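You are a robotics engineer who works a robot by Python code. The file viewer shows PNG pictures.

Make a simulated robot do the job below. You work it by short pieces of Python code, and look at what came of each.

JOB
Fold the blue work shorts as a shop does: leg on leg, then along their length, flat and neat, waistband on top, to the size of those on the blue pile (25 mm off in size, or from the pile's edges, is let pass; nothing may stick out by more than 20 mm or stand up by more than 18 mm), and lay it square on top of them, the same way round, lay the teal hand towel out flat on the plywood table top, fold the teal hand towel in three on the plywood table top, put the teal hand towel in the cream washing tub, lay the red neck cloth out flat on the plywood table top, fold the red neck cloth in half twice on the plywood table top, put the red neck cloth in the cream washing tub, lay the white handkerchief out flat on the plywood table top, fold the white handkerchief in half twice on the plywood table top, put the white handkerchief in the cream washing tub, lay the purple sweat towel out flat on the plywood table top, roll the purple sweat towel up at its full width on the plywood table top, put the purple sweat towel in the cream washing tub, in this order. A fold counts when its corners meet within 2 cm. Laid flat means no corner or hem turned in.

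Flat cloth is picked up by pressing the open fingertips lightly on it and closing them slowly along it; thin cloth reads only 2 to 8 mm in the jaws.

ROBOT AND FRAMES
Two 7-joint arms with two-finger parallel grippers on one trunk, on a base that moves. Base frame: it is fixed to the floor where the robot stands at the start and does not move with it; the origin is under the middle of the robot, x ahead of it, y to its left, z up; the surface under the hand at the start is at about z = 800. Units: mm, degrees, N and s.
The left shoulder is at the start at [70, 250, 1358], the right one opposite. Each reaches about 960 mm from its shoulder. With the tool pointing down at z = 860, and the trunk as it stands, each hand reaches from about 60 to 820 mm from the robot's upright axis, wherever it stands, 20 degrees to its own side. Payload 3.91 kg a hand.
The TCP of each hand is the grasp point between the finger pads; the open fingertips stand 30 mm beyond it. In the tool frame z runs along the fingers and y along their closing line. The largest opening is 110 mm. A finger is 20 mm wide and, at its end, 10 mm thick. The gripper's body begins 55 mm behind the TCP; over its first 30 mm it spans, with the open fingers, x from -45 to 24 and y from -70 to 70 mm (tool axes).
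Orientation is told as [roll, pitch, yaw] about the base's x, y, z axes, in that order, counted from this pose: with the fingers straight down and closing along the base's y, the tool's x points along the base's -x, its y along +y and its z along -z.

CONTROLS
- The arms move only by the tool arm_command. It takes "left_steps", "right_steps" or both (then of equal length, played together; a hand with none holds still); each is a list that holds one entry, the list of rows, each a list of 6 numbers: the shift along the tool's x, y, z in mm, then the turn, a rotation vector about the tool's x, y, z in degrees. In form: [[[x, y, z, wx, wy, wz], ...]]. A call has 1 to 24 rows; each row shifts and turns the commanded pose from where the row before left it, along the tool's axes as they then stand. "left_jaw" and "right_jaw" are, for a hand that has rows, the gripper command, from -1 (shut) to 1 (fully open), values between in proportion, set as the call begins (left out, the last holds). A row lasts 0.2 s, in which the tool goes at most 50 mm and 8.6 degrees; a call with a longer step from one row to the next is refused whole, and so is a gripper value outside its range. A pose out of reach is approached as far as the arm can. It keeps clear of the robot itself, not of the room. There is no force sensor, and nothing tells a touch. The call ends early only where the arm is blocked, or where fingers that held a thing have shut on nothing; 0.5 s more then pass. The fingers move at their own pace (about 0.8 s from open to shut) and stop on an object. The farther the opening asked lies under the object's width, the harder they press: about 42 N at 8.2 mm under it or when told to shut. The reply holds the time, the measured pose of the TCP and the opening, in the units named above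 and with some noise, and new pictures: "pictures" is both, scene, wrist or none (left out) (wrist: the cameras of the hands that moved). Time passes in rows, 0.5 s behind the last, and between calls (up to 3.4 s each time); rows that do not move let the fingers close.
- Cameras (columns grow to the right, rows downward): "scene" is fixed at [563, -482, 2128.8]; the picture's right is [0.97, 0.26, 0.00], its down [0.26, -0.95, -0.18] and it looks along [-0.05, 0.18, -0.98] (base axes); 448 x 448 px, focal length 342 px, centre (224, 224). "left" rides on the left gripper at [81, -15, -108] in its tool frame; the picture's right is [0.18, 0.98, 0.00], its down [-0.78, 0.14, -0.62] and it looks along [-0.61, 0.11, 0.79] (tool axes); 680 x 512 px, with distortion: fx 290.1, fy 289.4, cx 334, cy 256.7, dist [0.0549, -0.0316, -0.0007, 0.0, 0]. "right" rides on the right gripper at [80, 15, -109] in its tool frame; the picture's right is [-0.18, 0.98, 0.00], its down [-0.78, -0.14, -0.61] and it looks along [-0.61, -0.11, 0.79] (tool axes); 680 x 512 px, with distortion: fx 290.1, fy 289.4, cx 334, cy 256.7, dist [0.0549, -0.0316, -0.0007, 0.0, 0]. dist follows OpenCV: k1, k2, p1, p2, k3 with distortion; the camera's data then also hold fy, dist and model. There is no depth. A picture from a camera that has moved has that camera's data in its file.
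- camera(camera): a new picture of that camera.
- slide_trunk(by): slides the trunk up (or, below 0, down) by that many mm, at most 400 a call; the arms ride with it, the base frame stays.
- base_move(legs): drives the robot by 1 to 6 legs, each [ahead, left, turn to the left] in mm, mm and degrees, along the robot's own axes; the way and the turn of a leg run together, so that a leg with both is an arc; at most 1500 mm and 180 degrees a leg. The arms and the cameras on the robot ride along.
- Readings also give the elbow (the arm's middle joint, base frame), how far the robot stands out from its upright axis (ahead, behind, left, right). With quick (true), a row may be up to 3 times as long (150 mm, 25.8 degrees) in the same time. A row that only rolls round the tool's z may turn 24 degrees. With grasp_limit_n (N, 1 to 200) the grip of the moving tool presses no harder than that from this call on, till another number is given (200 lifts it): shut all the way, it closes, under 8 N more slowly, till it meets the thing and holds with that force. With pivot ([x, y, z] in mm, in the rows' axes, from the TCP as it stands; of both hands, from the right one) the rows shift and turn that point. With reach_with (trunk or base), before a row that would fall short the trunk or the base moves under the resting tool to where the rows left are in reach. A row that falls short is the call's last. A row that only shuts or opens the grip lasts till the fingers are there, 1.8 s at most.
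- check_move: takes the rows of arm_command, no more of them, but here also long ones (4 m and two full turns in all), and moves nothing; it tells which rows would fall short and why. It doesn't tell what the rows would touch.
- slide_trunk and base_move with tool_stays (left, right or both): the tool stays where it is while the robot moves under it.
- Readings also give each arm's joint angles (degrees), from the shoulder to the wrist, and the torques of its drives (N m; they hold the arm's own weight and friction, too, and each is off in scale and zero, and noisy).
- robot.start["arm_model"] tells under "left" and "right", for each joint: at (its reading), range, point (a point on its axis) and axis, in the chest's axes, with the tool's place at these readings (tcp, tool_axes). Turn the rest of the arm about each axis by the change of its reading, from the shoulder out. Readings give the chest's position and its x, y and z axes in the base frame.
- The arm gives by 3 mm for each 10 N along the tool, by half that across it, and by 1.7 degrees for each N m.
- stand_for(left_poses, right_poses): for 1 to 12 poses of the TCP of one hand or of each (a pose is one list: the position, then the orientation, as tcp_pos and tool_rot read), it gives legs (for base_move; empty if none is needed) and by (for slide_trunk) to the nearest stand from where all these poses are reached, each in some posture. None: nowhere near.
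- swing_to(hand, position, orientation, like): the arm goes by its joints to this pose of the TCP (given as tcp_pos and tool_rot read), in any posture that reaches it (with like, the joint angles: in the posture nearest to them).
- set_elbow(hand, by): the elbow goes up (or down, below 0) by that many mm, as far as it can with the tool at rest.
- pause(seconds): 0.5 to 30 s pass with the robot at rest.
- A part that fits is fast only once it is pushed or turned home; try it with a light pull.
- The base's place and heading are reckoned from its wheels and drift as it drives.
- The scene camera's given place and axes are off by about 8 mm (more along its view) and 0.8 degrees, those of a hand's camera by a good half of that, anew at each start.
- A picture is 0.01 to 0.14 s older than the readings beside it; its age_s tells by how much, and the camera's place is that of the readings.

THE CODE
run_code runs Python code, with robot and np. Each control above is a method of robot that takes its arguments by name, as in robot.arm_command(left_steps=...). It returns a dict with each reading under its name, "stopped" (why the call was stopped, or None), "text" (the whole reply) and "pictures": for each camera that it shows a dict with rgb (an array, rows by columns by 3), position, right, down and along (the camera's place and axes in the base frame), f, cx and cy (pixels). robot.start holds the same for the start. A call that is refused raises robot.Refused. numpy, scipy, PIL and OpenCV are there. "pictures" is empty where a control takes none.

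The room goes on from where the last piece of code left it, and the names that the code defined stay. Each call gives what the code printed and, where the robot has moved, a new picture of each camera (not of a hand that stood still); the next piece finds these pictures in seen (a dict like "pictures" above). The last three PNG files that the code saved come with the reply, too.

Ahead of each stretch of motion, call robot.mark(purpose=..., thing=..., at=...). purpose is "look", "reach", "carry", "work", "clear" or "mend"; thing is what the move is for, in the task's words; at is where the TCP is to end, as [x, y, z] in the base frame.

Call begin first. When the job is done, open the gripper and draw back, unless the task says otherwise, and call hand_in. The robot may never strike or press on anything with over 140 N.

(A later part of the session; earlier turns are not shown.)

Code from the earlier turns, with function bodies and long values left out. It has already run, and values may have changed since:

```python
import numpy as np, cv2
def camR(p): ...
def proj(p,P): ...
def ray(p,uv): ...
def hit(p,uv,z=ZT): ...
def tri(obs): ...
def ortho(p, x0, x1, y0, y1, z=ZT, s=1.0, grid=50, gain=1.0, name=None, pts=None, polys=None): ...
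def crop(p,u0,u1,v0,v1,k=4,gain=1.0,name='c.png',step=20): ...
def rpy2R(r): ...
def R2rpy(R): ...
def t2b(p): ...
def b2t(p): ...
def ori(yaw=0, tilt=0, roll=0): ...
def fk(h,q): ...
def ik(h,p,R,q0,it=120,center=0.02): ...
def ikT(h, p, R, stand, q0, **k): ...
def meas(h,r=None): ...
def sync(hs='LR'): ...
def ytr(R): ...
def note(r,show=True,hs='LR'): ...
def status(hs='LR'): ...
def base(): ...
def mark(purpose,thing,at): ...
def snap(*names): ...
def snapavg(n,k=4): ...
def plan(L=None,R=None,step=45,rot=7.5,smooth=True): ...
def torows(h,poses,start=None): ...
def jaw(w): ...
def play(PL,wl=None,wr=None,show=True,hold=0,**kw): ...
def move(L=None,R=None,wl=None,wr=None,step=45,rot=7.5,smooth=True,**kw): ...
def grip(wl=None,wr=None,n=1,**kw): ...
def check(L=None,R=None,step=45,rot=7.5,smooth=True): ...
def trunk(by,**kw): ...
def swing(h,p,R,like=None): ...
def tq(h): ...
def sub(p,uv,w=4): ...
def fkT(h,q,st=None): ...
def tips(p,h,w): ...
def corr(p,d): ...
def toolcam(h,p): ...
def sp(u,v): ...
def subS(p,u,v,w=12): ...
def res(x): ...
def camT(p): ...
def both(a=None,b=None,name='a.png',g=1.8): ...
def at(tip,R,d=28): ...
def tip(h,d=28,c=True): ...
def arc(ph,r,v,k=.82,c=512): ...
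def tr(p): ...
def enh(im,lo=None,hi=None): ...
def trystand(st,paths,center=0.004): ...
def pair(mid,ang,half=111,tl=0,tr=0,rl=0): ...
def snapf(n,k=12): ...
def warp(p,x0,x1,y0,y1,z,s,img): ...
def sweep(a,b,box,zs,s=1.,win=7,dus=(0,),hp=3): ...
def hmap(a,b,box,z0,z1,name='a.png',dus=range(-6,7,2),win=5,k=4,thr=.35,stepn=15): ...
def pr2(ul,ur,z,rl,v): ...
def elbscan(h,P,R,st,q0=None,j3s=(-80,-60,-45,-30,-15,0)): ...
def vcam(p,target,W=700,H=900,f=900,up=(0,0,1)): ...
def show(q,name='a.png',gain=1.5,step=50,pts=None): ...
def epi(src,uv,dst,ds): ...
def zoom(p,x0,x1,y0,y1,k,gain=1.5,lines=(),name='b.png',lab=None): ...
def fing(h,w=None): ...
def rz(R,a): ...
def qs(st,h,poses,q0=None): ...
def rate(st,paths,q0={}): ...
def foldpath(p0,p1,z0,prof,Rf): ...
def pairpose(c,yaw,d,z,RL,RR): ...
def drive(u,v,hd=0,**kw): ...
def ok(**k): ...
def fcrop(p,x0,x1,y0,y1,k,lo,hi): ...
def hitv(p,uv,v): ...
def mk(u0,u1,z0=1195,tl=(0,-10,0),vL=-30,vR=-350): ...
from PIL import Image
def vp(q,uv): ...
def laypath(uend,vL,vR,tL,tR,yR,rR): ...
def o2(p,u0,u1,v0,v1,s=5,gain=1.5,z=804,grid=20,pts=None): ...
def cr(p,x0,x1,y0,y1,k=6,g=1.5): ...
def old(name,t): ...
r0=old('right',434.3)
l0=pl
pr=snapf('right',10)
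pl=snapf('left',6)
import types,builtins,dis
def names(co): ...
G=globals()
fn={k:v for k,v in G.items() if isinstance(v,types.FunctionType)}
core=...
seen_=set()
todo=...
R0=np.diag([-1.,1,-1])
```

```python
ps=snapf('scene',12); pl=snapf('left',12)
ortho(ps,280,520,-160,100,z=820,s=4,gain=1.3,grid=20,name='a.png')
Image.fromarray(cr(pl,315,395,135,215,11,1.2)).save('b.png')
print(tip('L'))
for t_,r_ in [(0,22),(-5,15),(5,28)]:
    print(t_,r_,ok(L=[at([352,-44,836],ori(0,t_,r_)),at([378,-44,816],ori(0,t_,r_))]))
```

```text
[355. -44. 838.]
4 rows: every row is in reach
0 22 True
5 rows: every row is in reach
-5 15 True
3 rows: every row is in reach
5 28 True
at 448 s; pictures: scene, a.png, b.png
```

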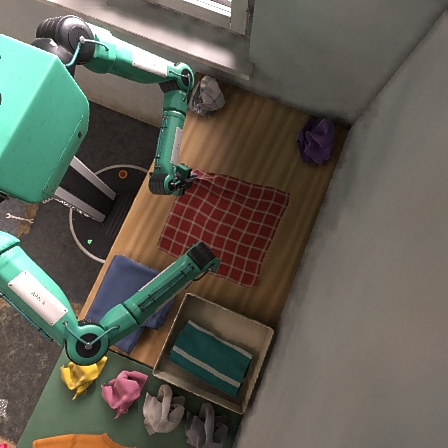

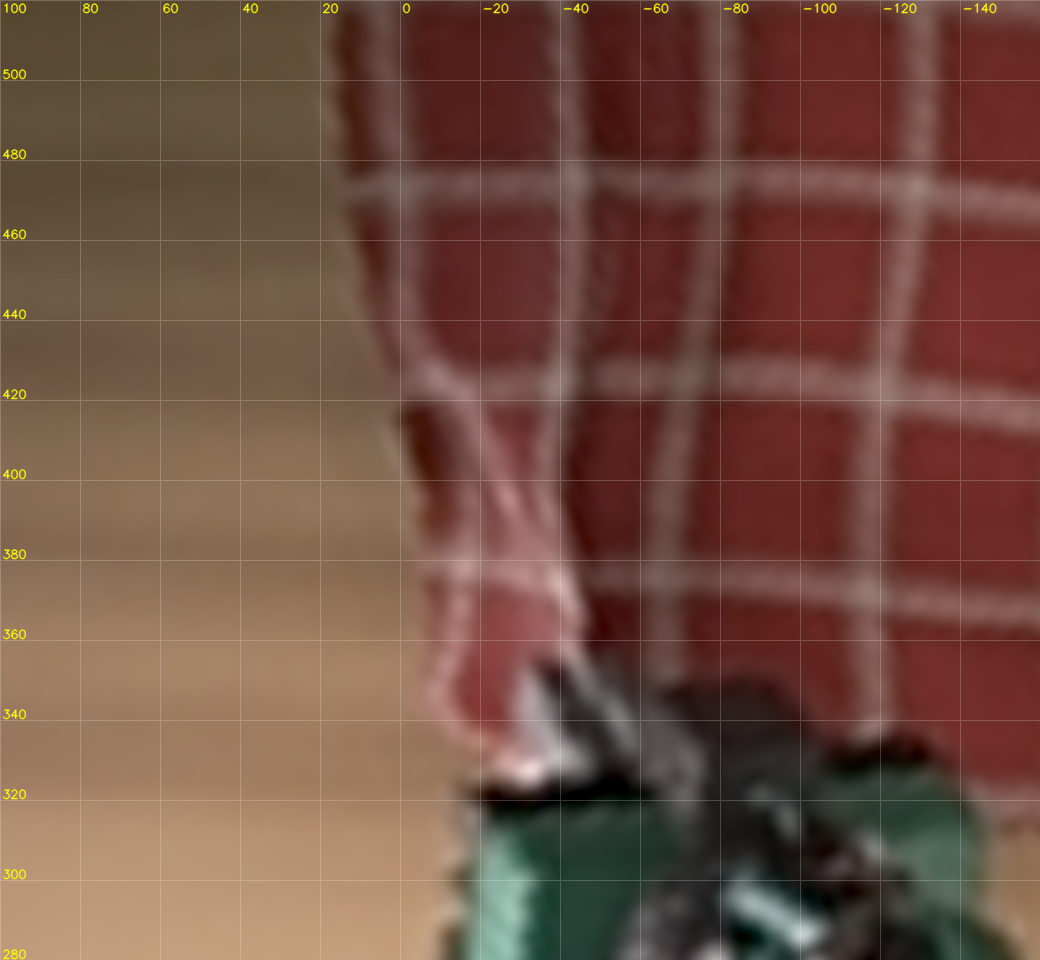

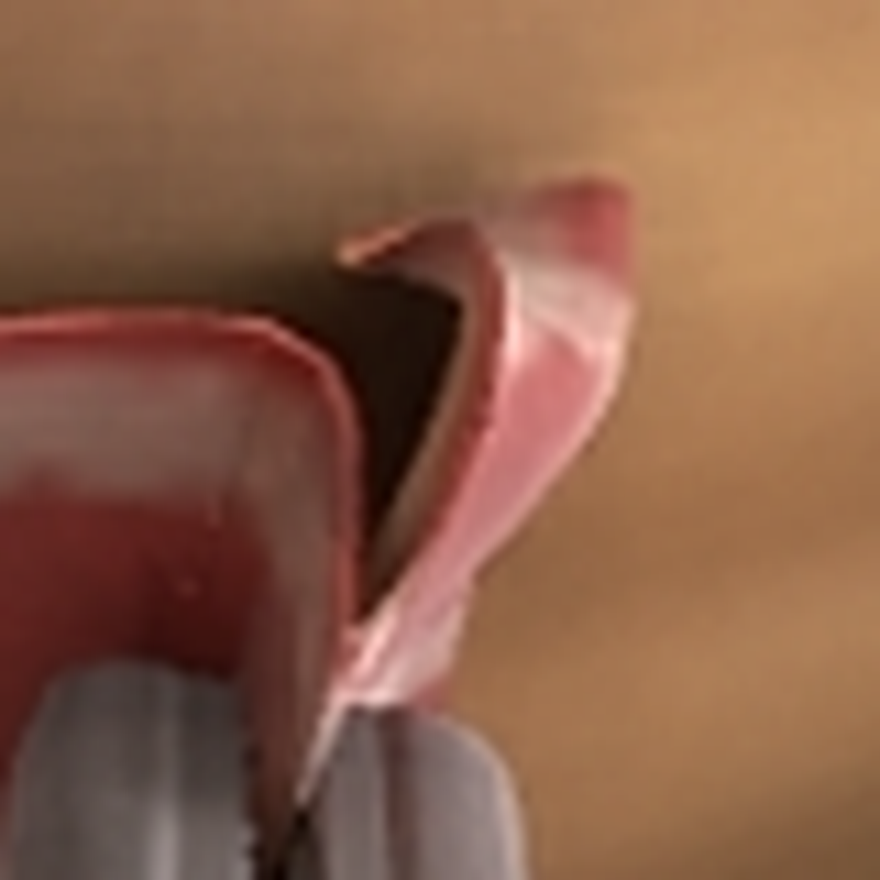

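```python
mark('mend','red neck cloth',[352,-66,862])
note(robot.set_elbow(hand='left',by=170),False)
status()
for t_,r_ in [(0,62),(5,62),(10,62),(5,55)]:
    print(t_,r_,ok(L=[at([352,-42,850],ori(0,t_,r_))]))
```

```text
L t 449.9 [348.2 -59.6 860.7] [ 0.  15.  34.9] err [ 0.4 -0.1  0.5] 0.1 w 1.9 q [  72   20 -130  109   48  -94  104] elb [ 370.  128. 1228.]
R t 449.9 [ 527.4 -352.6  928.9] [90.2 -0.1 -0.1] err [-0.6 -0.6  0.9] 0.2 w 23.7 q [ 70  28 -97  88  72 -74 -26] elb [ 350. -661. 1232.]
5 rows: every row is in reach
0 62 True
4 rows: every row is in reach
5 62 True
4 rows: every row is in reach
10 62 True
3 rows: every row is in reach
5 55 True
at 450 s; pictures: scene
```

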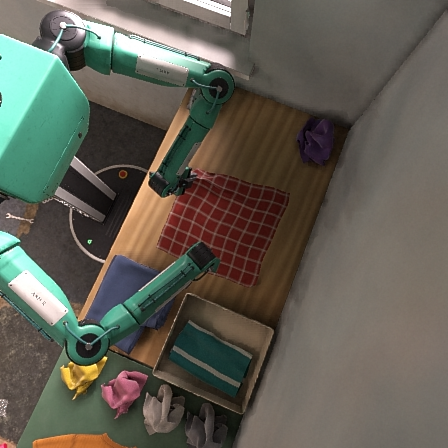

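```python
move(L=[at([350,-42,848],ori(0,0,62))],step=20)
ps=snapf('scene',12); pl=snapf('left',12)
ortho(ps,280,520,-160,100,z=830,s=3.5,gain=1.3,grid=20,name='a.png')
Image.fromarray(cr(pl,290,410,110,220,8,1.2)).save('b.png')
```

```text
L t 452.1 [350.3 -66.3 862.1] [ 0.  -0.2 62. ] err [0.3 0.4 1. ] 0.2 w 1.9 q [  66    9 -128   88   69 -113   97] elb [ 372.   50. 1190.]
at 452 s; pictures: scene, left, a.png, b.png
```

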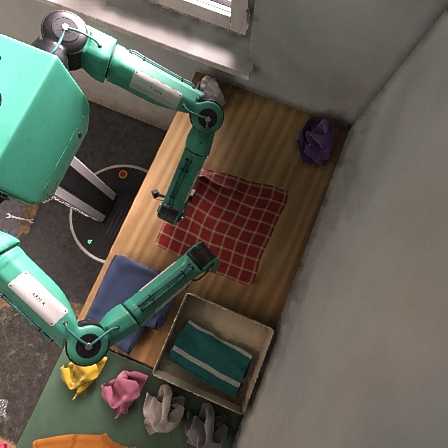

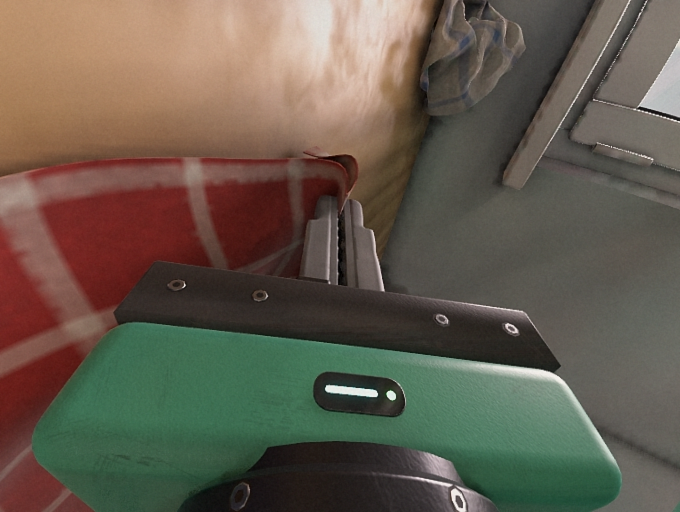

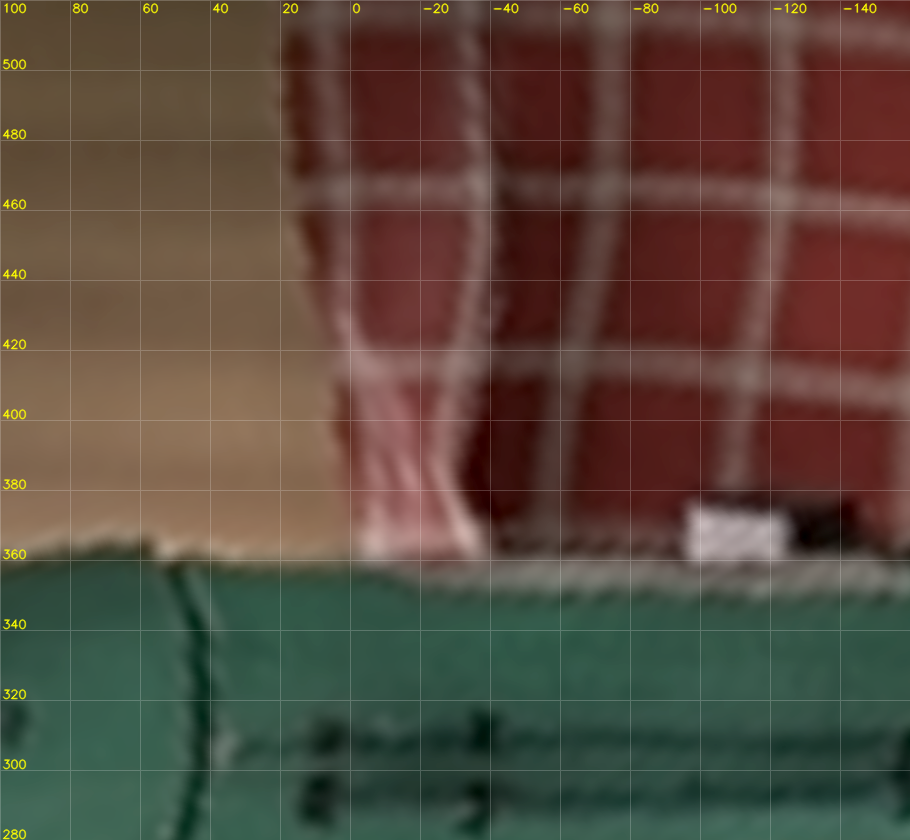

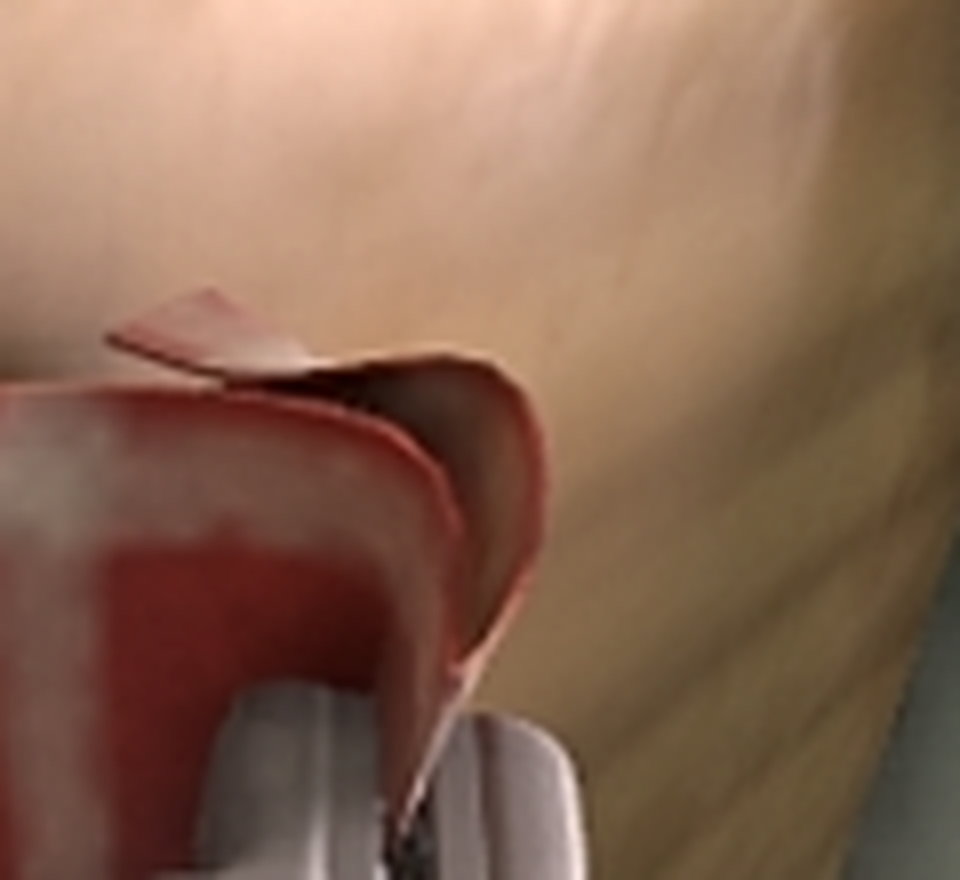

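```python
move(L=[at([357,-54,838],ori(0,0,45)),at([366,-66,824],ori(0,0,25)),at([372,-72,812],ori(0,0,5))],step=20)
ps=snapf('scene',6); pl=snapf('left',8)
ortho(ps,280,520,-160,100,z=806,s=3.5,gain=1.3,grid=20,name='a.png')
Image.fromarray(cr(pl,260,460,70,230,6,1.2)).save('b.png')
```

```text
L t 454.6 [372.3 -73.4 841.3] [-0.2 -0.   4.9] err [0.3 1.  1.4] 0.2 w 1.9 q [  68   35 -117  106   57  -65   85] elb [ 322.  223. 1226.]
at 455 s; pictures: scene, left, a.png, b.png
```

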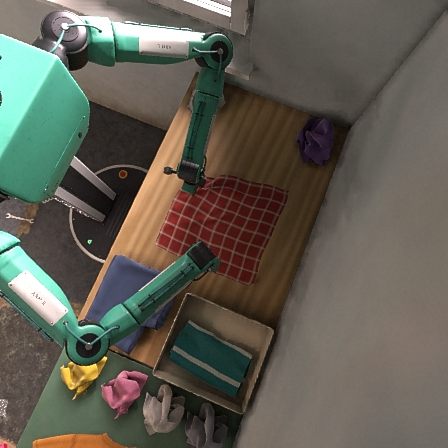

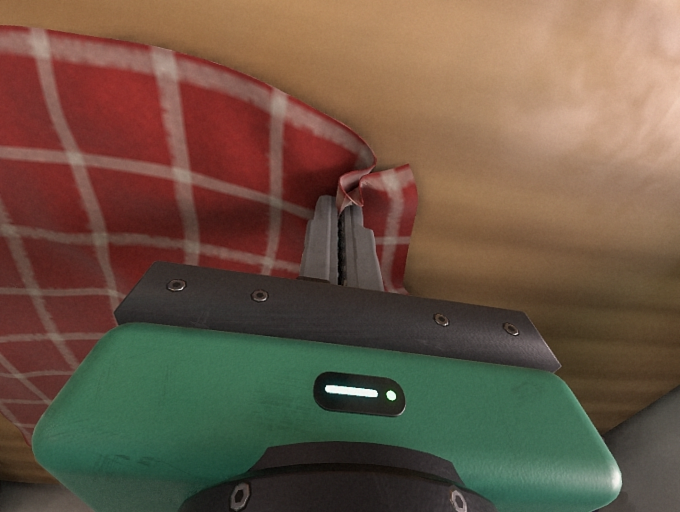

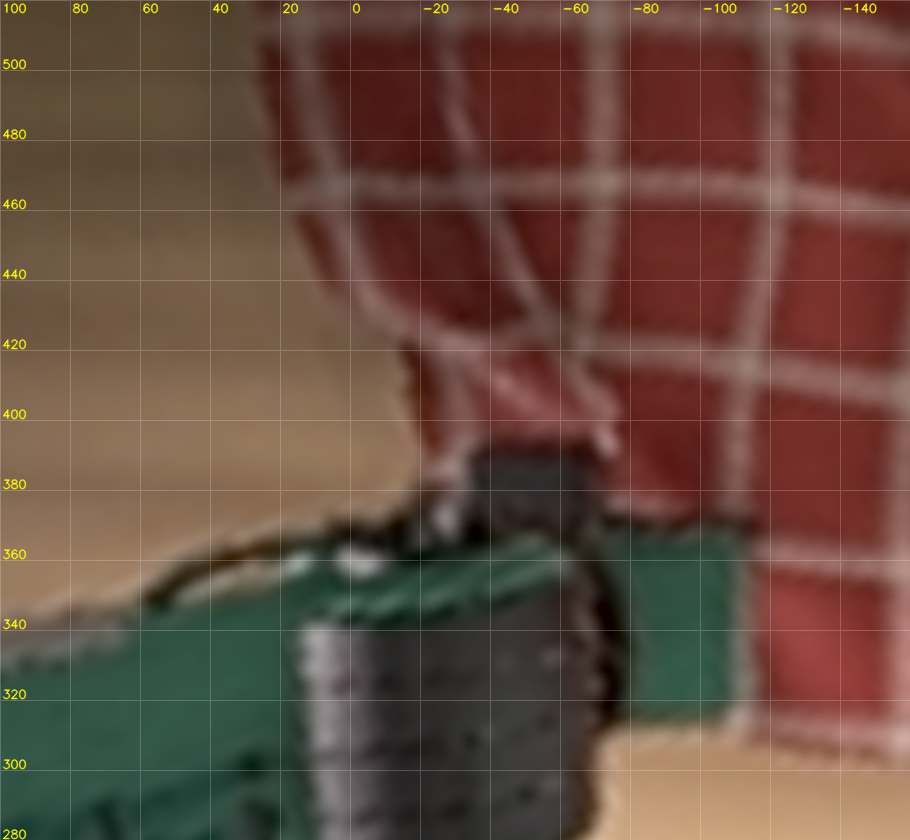

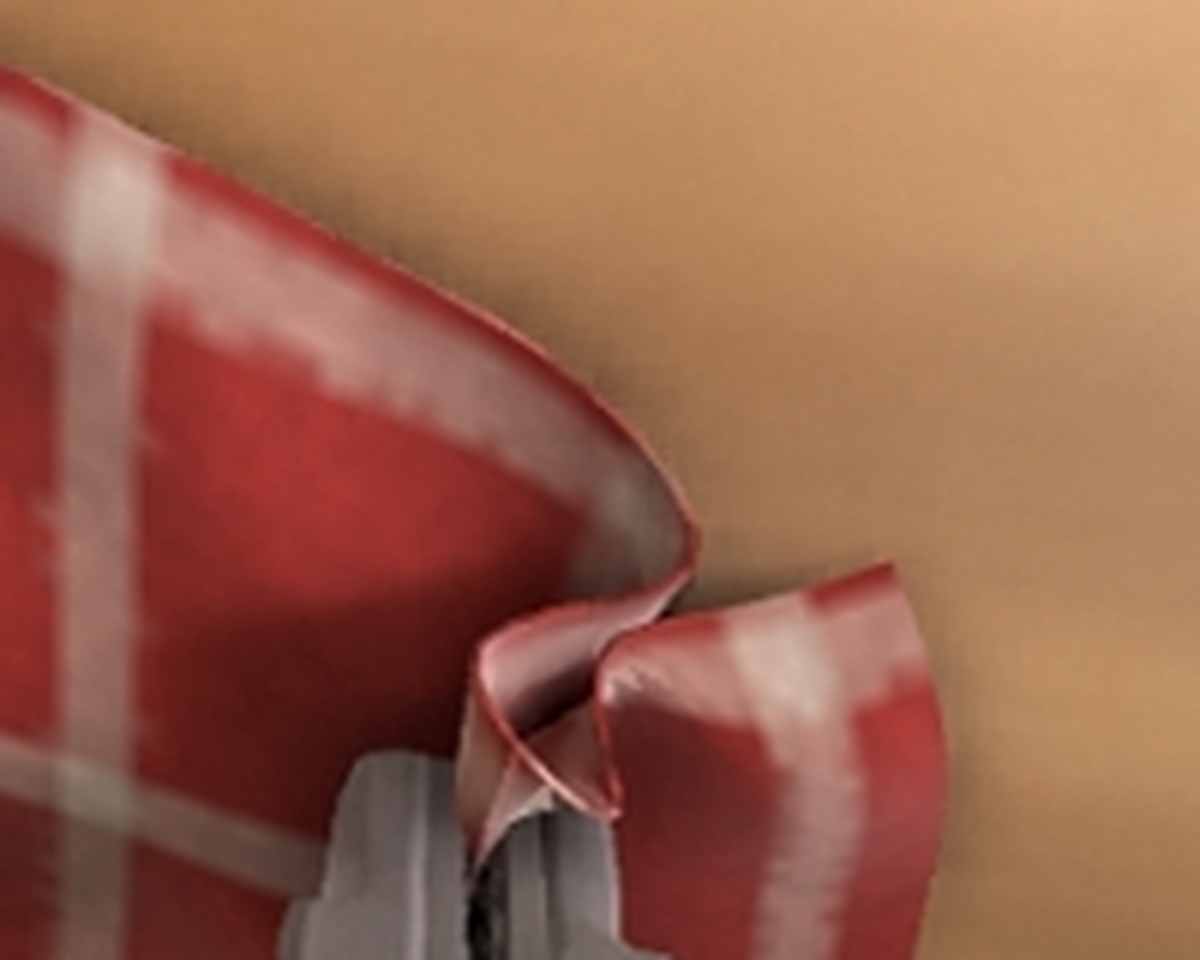

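```python
Rv=ori(0,0,0)
move(L=[at([348,-46,810],Rv),at([347,-45,803],Rv)],step=20)
play({'L':[at([347,-24,803],Rv)]*3},wl=48)
pl=snapf('left',4)
Image.fromarray(cr(pl,230,490,70,260,4,1.2)).save('b.png')
```

```text
L t 455.6 [348.5 -45.5 836.5] [-0.1  0.6  0. ] err [ 1.5 -0.5  5.5] 0.6 w 1.9 q [  66   42 -117  110   52  -59   84] elb [ 290.  262. 1228.]
L t 456.5 [347.  -23.4 833.6] [-0.1 -0.2  0.1] err [0.  0.6 2.6] 0.2 w 47.4 q [  66   45 -118  110   53  -58   81] elb [ 279.  277. 1233.]
at 456 s; pictures: scene, left, b.png
```

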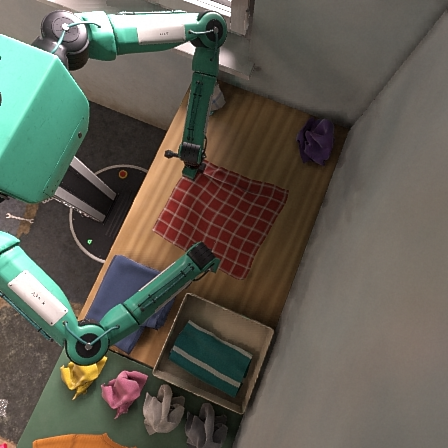

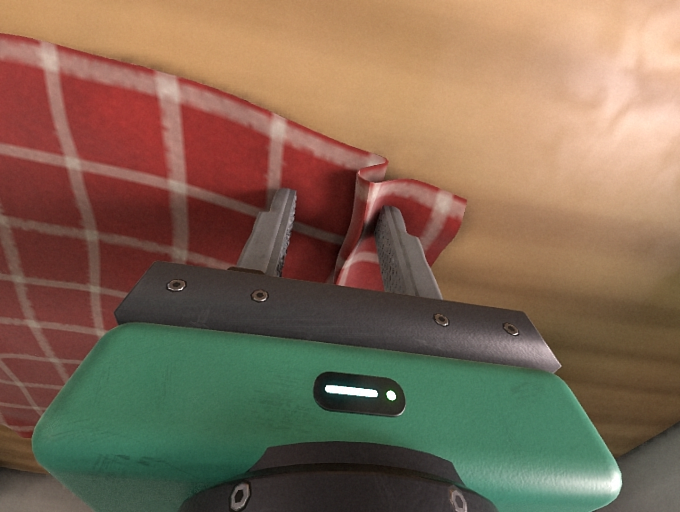

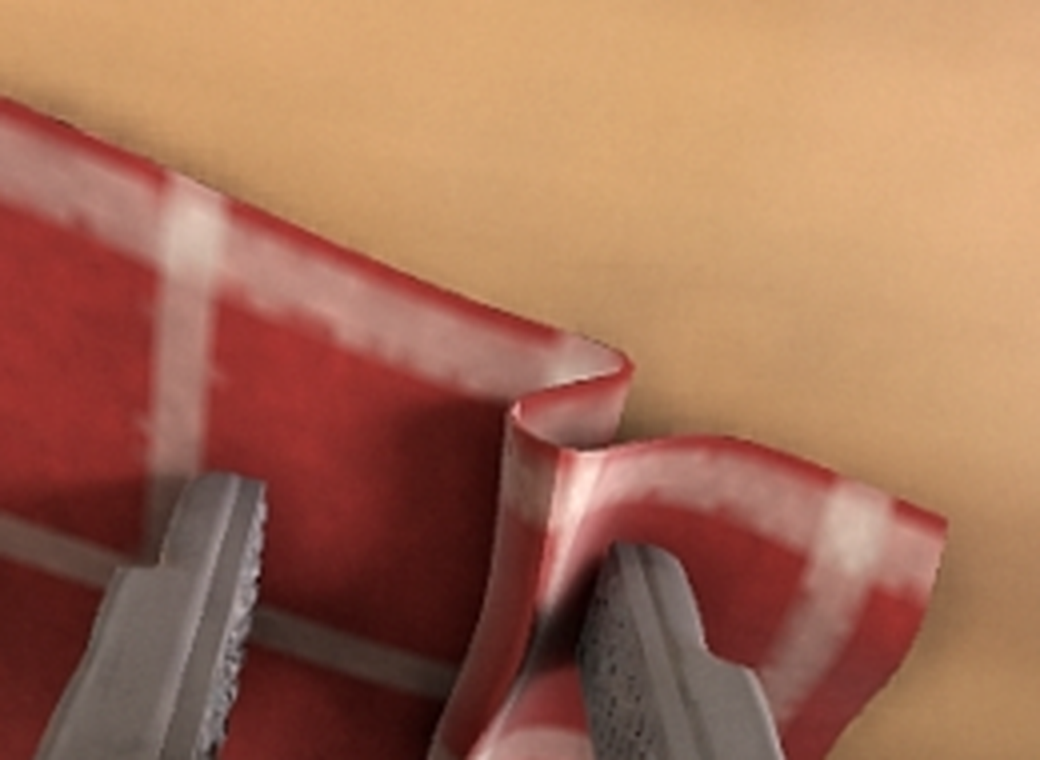

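```python
play({'L':[at([347,-24,800.5],Rv)]})
play({'L':[at([347,-16,800.5],Rv)]*2},wl=84)
pl=snapf('left',4); ps=snapf('scene',6)
Image.fromarray(cr(pl,200,520,70,280,4,1.2)).save('b.png')
ortho(ps,250,800,-450,130,z=803,s=1.6,gain=1.3,name='a.png')
```

```text
L t 456.8 [346.9 -23.5 833.4] [-0.1 -0.1  0.2] err [-0.1  0.5  4.9] 0.2 w 47.4 q [  66   45 -118  110   53  -58   81] elb [ 279.  276. 1232.]
L t 457.4 [347.1 -16.5 833.2] [-0.1  0.1  0.2] err [ 0.1 -0.5  4.7] 0.2 w 84.2 q [  67   46 -119  110   53  -57   81] elb [ 278.  280. 1238.]
at 457 s; pictures: scene, left, b.png, a.png
```

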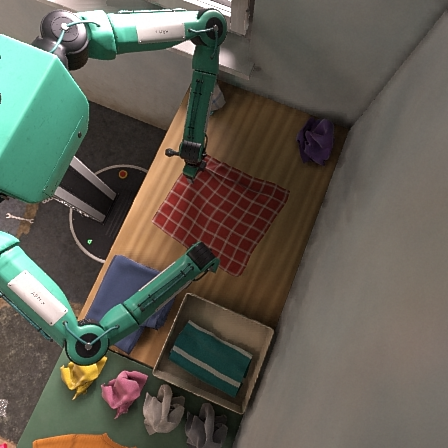

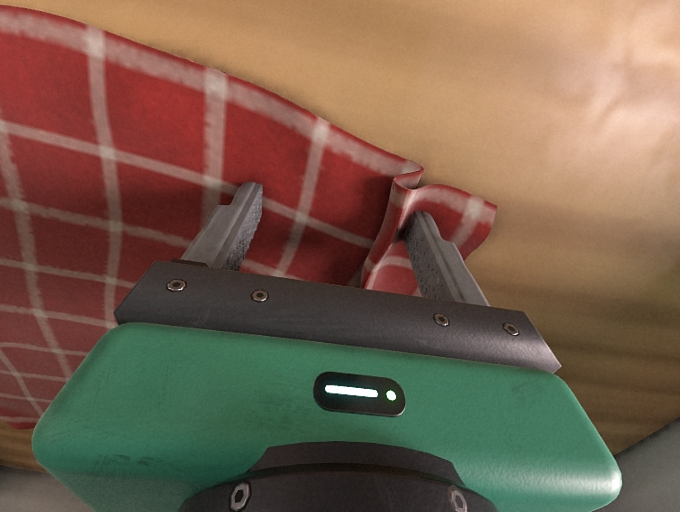

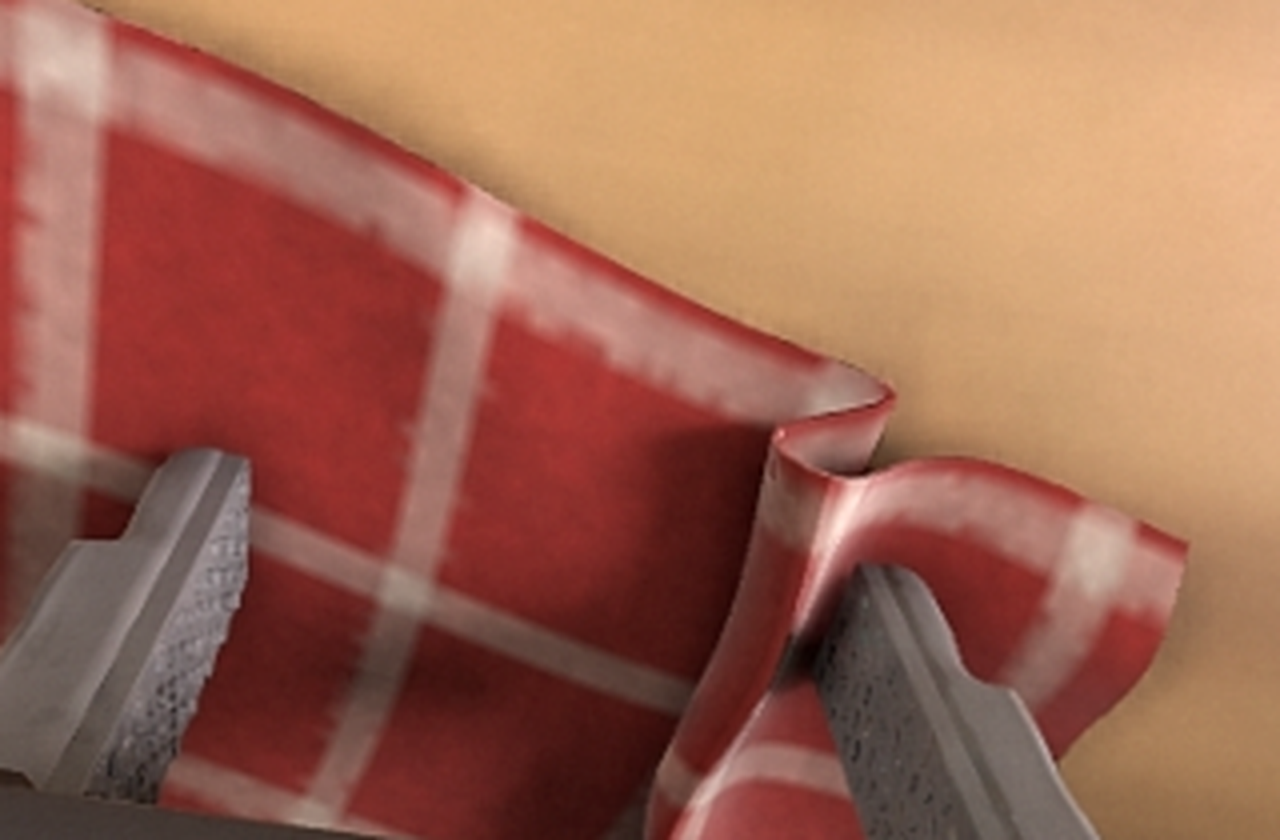

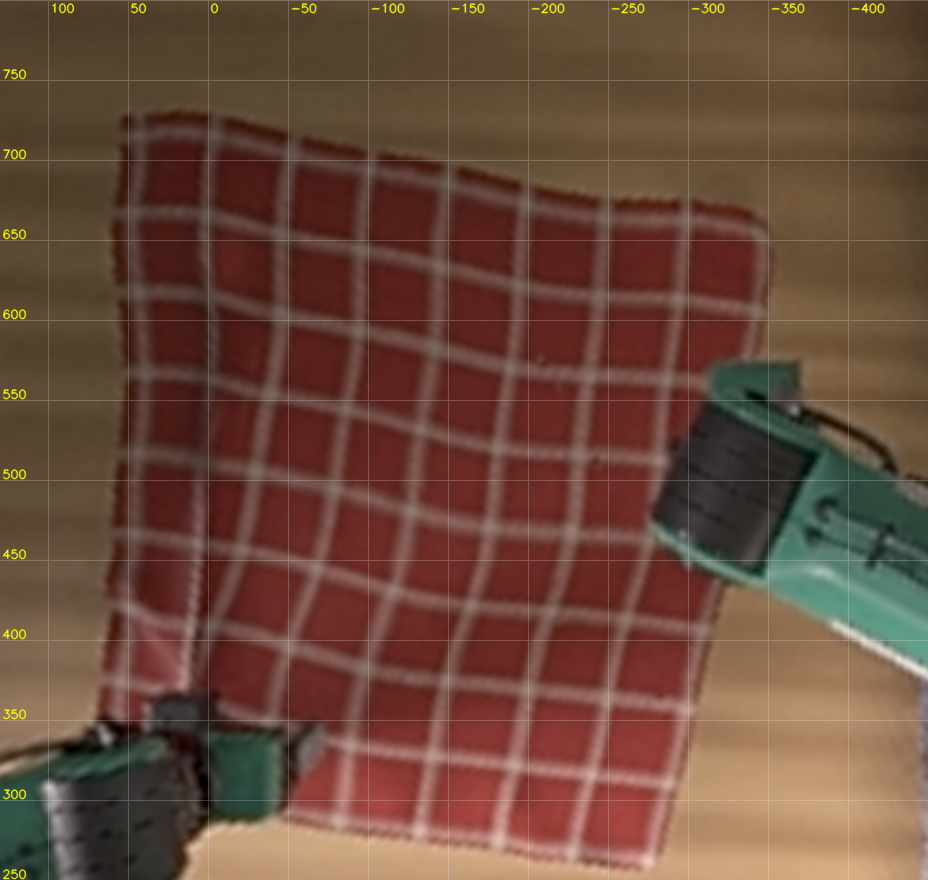

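```python
move(L=[at([347,-16,822],Rv),at([345,12,835],ori(-10,0,0))],wl=64,step=25)
pl=snapf('left',6); ps=snapf('scene',6)
Image.fromarray(cr(pl,200,520,70,280,4,1.2)).save('b.png')
ortho(pl,260,420,-100,110,z=805,s=4.5,gain=1.2,grid=20,name='a.png')
```

```text
L t 459.1 [345.4  12.2 863.9] [-9.8 -0.   0.1] err [0.4 0.2 0.9] 0.2 w 64.3 q [  71   51 -120  115   55  -57   68] elb [ 261.  306. 1266.]
at 459 s; pictures: scene, left, b.png, a.png
```

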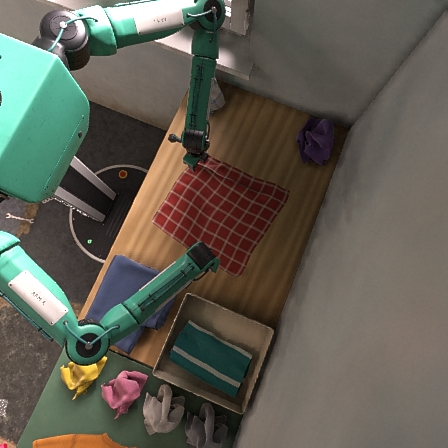

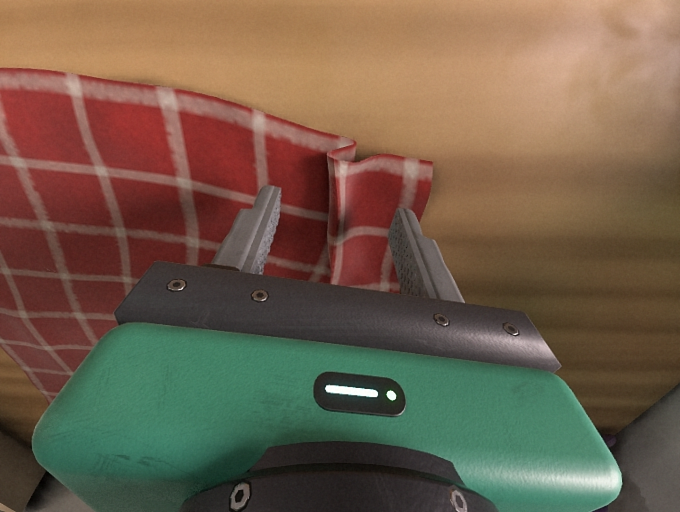

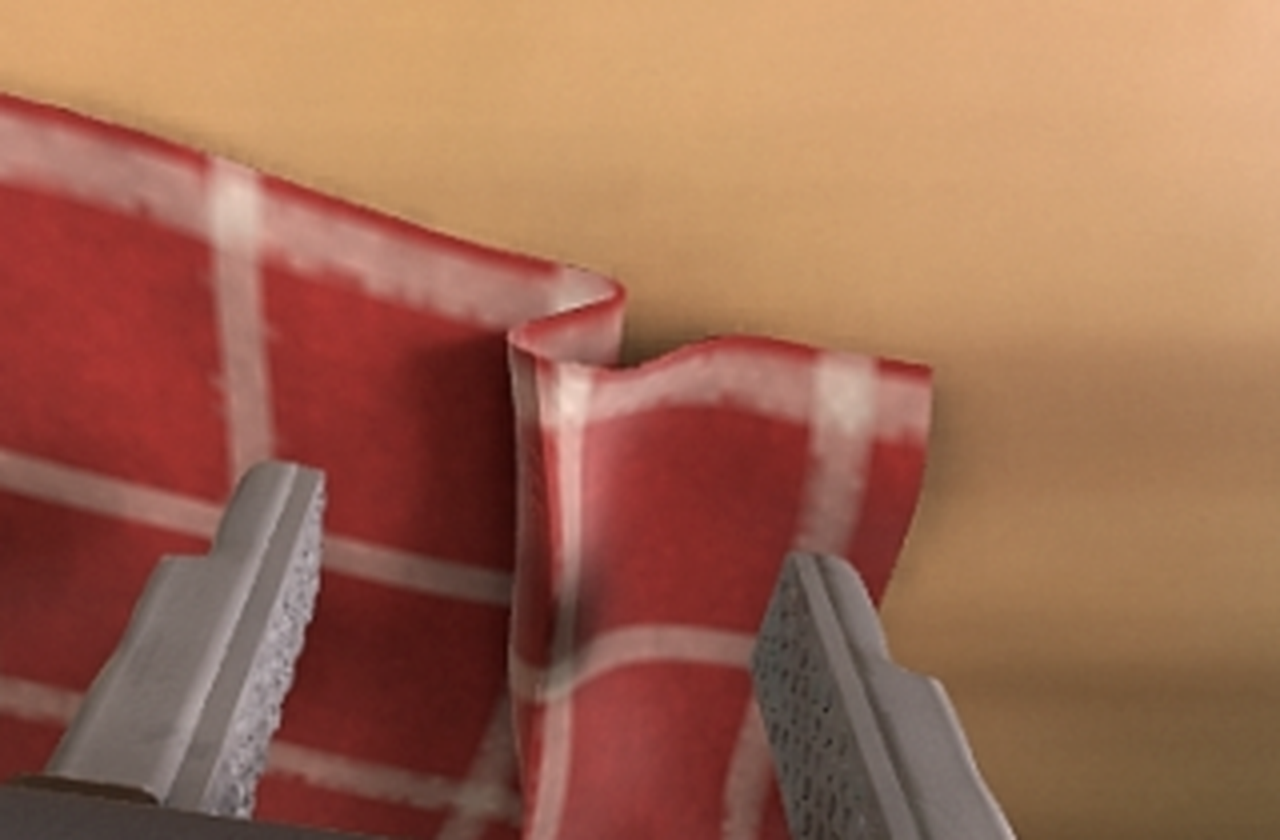

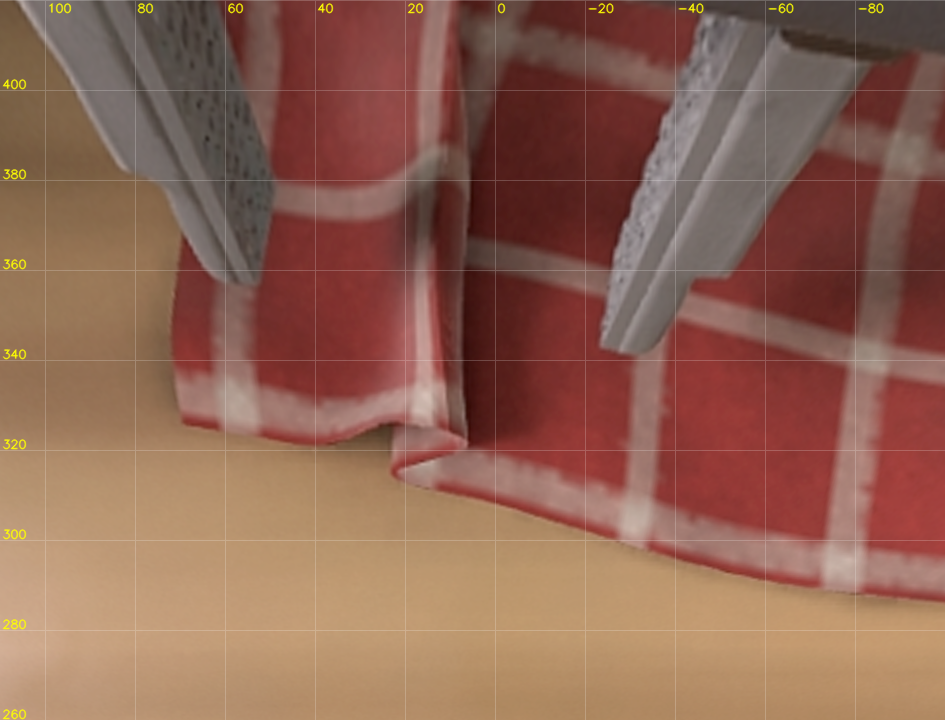

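```python
Rv=ori(-14,0,0)
move(L=[at([340,21,815],Rv),at([340,21,801.5],Rv)],wl=54,step=25)
play({'L':[at([345.5,43,801.5],Rv)]*2},wl=105)
pl=snapf('left',4); ps=snapf('scene',6)
ortho(pl,260,420,-80,140,z=805,s=4.5,gain=1.2,grid=20,name='a.png')
```

```text
L t 460.2 [341.3  20.6 833.3] [-13.9   0.2   0.2] err [ 1.3 -0.4  3.8] 0.3 w 50.6 q [  69   50 -122  111   53  -53   65] elb [ 263.  300. 1256.]
L t 460.9 [346.4  41.8 833.4] [-14.1  -0.    0.3] err [ 0.9 -1.2  3.9] 0.3 w 105.0 q [  70   52 -123  110   54  -52   61] elb [ 254.  311. 1262.]
at 461 s; pictures: scene, left, a.png
```

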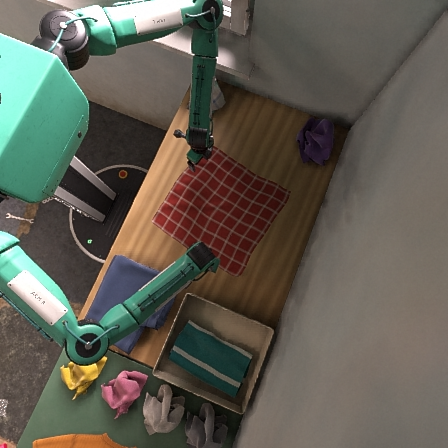

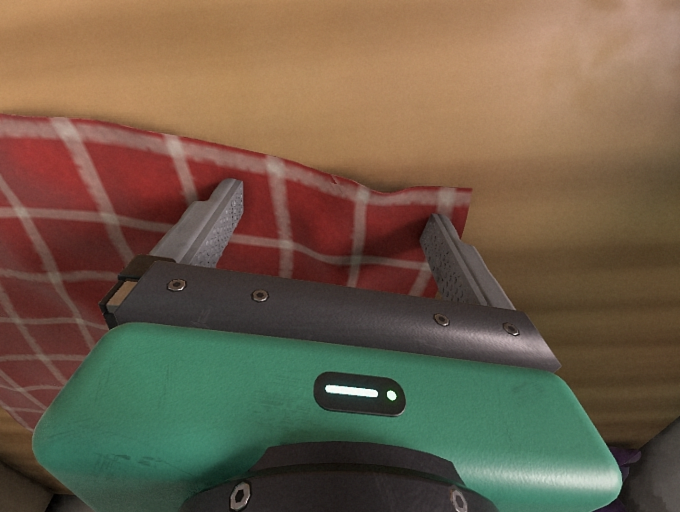

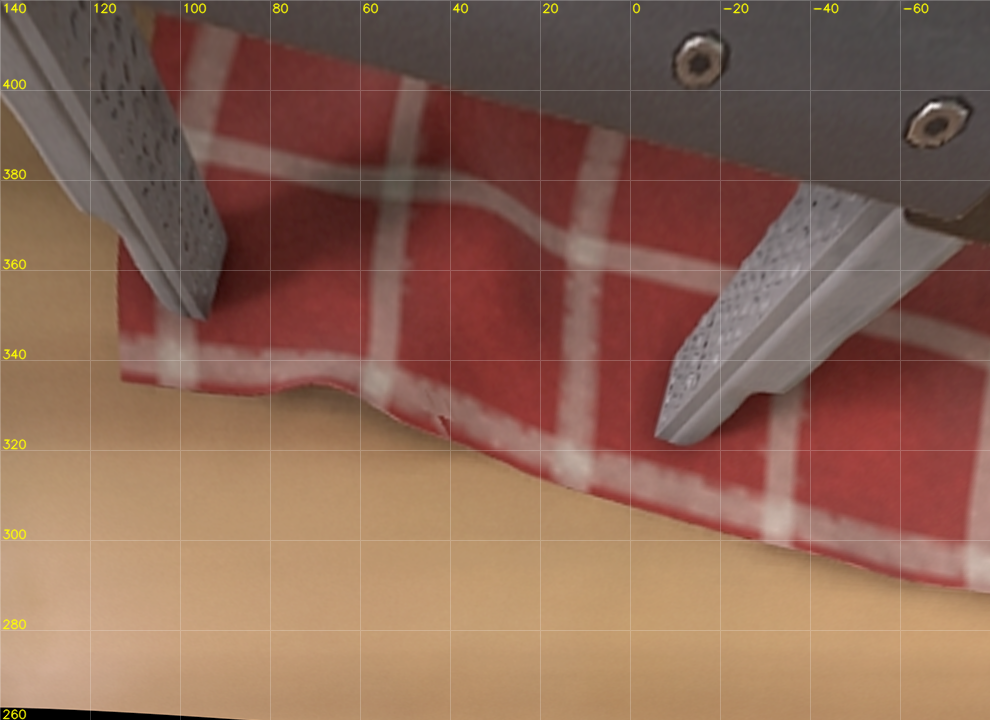

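```python
Ls=[at([346,43,830],Rv),at([420,70,890],ori(-50,0,0)),at([510,85,900],ori(-100,0,0))]
if ok(L=Ls):
    mark('clear','red neck cloth',[510,85,928])
    move(L=Ls[:1],step=30)
    move(L=Ls[1:],wl=48,step=40,rot=8.3)
ps=snapf('scene',8); pl=snapf('left',6); pr=snapf('right',6)
ortho(ps,230,780,-420,160,z=803,s=1.6,gain=1.3,name='a.png')
Image.fromarray(np.hstack([np.clip(pl['rgb']*1.4,0,255),np.clip(pr['rgb']*1.4,0,255)]).astype(np.uint8)).save('b.png')
```

```text
13 rows: every row is in reach
L t 461.8 [346.9  42.9 858.9] [-13.9  -0.1   0.1] err [ 0.9 -0.1  0.9] 0.2 w 105.0 q [  72   54 -122  114   56  -54   60] elb [ 246.  320. 1275.]
L t 464.5 [510.6  85.7 928.4] [-100.2   -0.1    0.1] err [0.6 0.7 0.4] 0.2 w 48.6 q [  86   49 -122   94   84  -56  -52] elb [ 287.  297. 1332.]
at 464 s; pictures: scene, left, a.png, b.png
```

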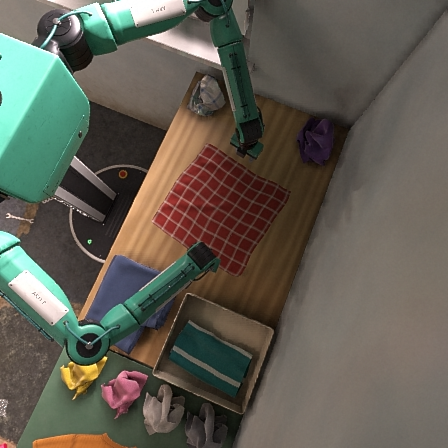

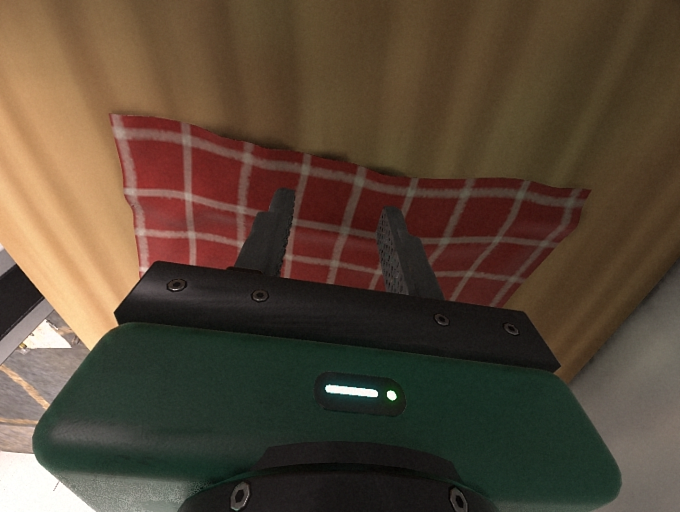

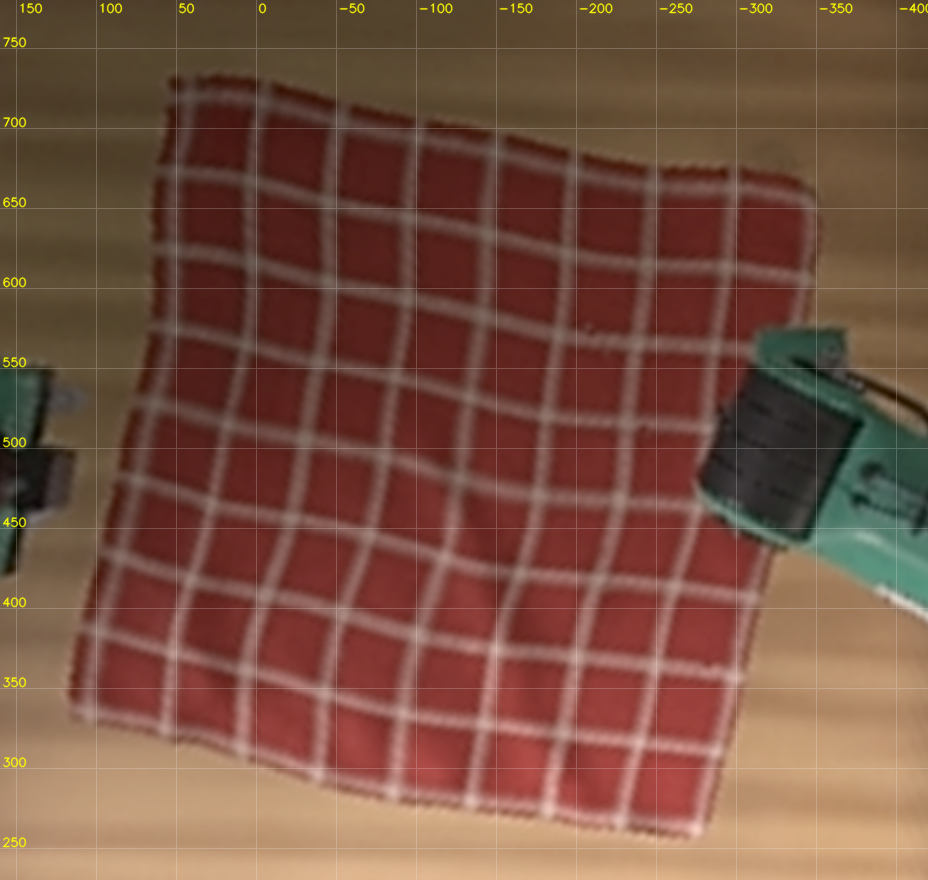

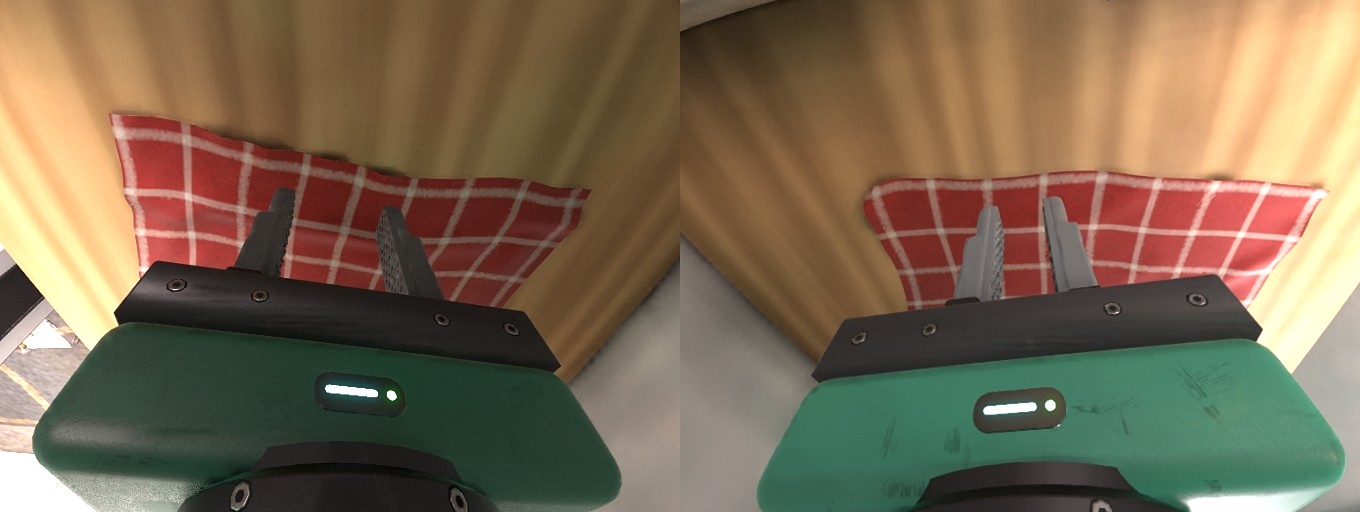

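```python
Rs=[at([610,-365,885],ori(108,5,0)),at([680,-366,838],ori(125,10,0))]
if ok(R=Rs):
    mark('mend','red neck cloth',[683,-370,866])
    move(R=Rs,wr=36,step=40,rot=8.3)
pr=snapf('right',12)
Image.fromarray(cr(pr,260,430,150,290,7,2.2)).save('b.png')
ortho(pr,600,720,-400,-280,z=805,s=7,gain=2.2,grid=20,name='a.png')
```

```text
5 rows: every row is in reach
R t 466.6 [ 682.9 -369.2  866.2] [125.1   9.9  -0.1] err [0.1 0.8 0.6] 0.2 w 35.8 q [  65    6  -88   28   88  -70 -105] elb [ 374. -515. 1196.]
at 467 s; pictures: scene, right, b.png, a.png
```

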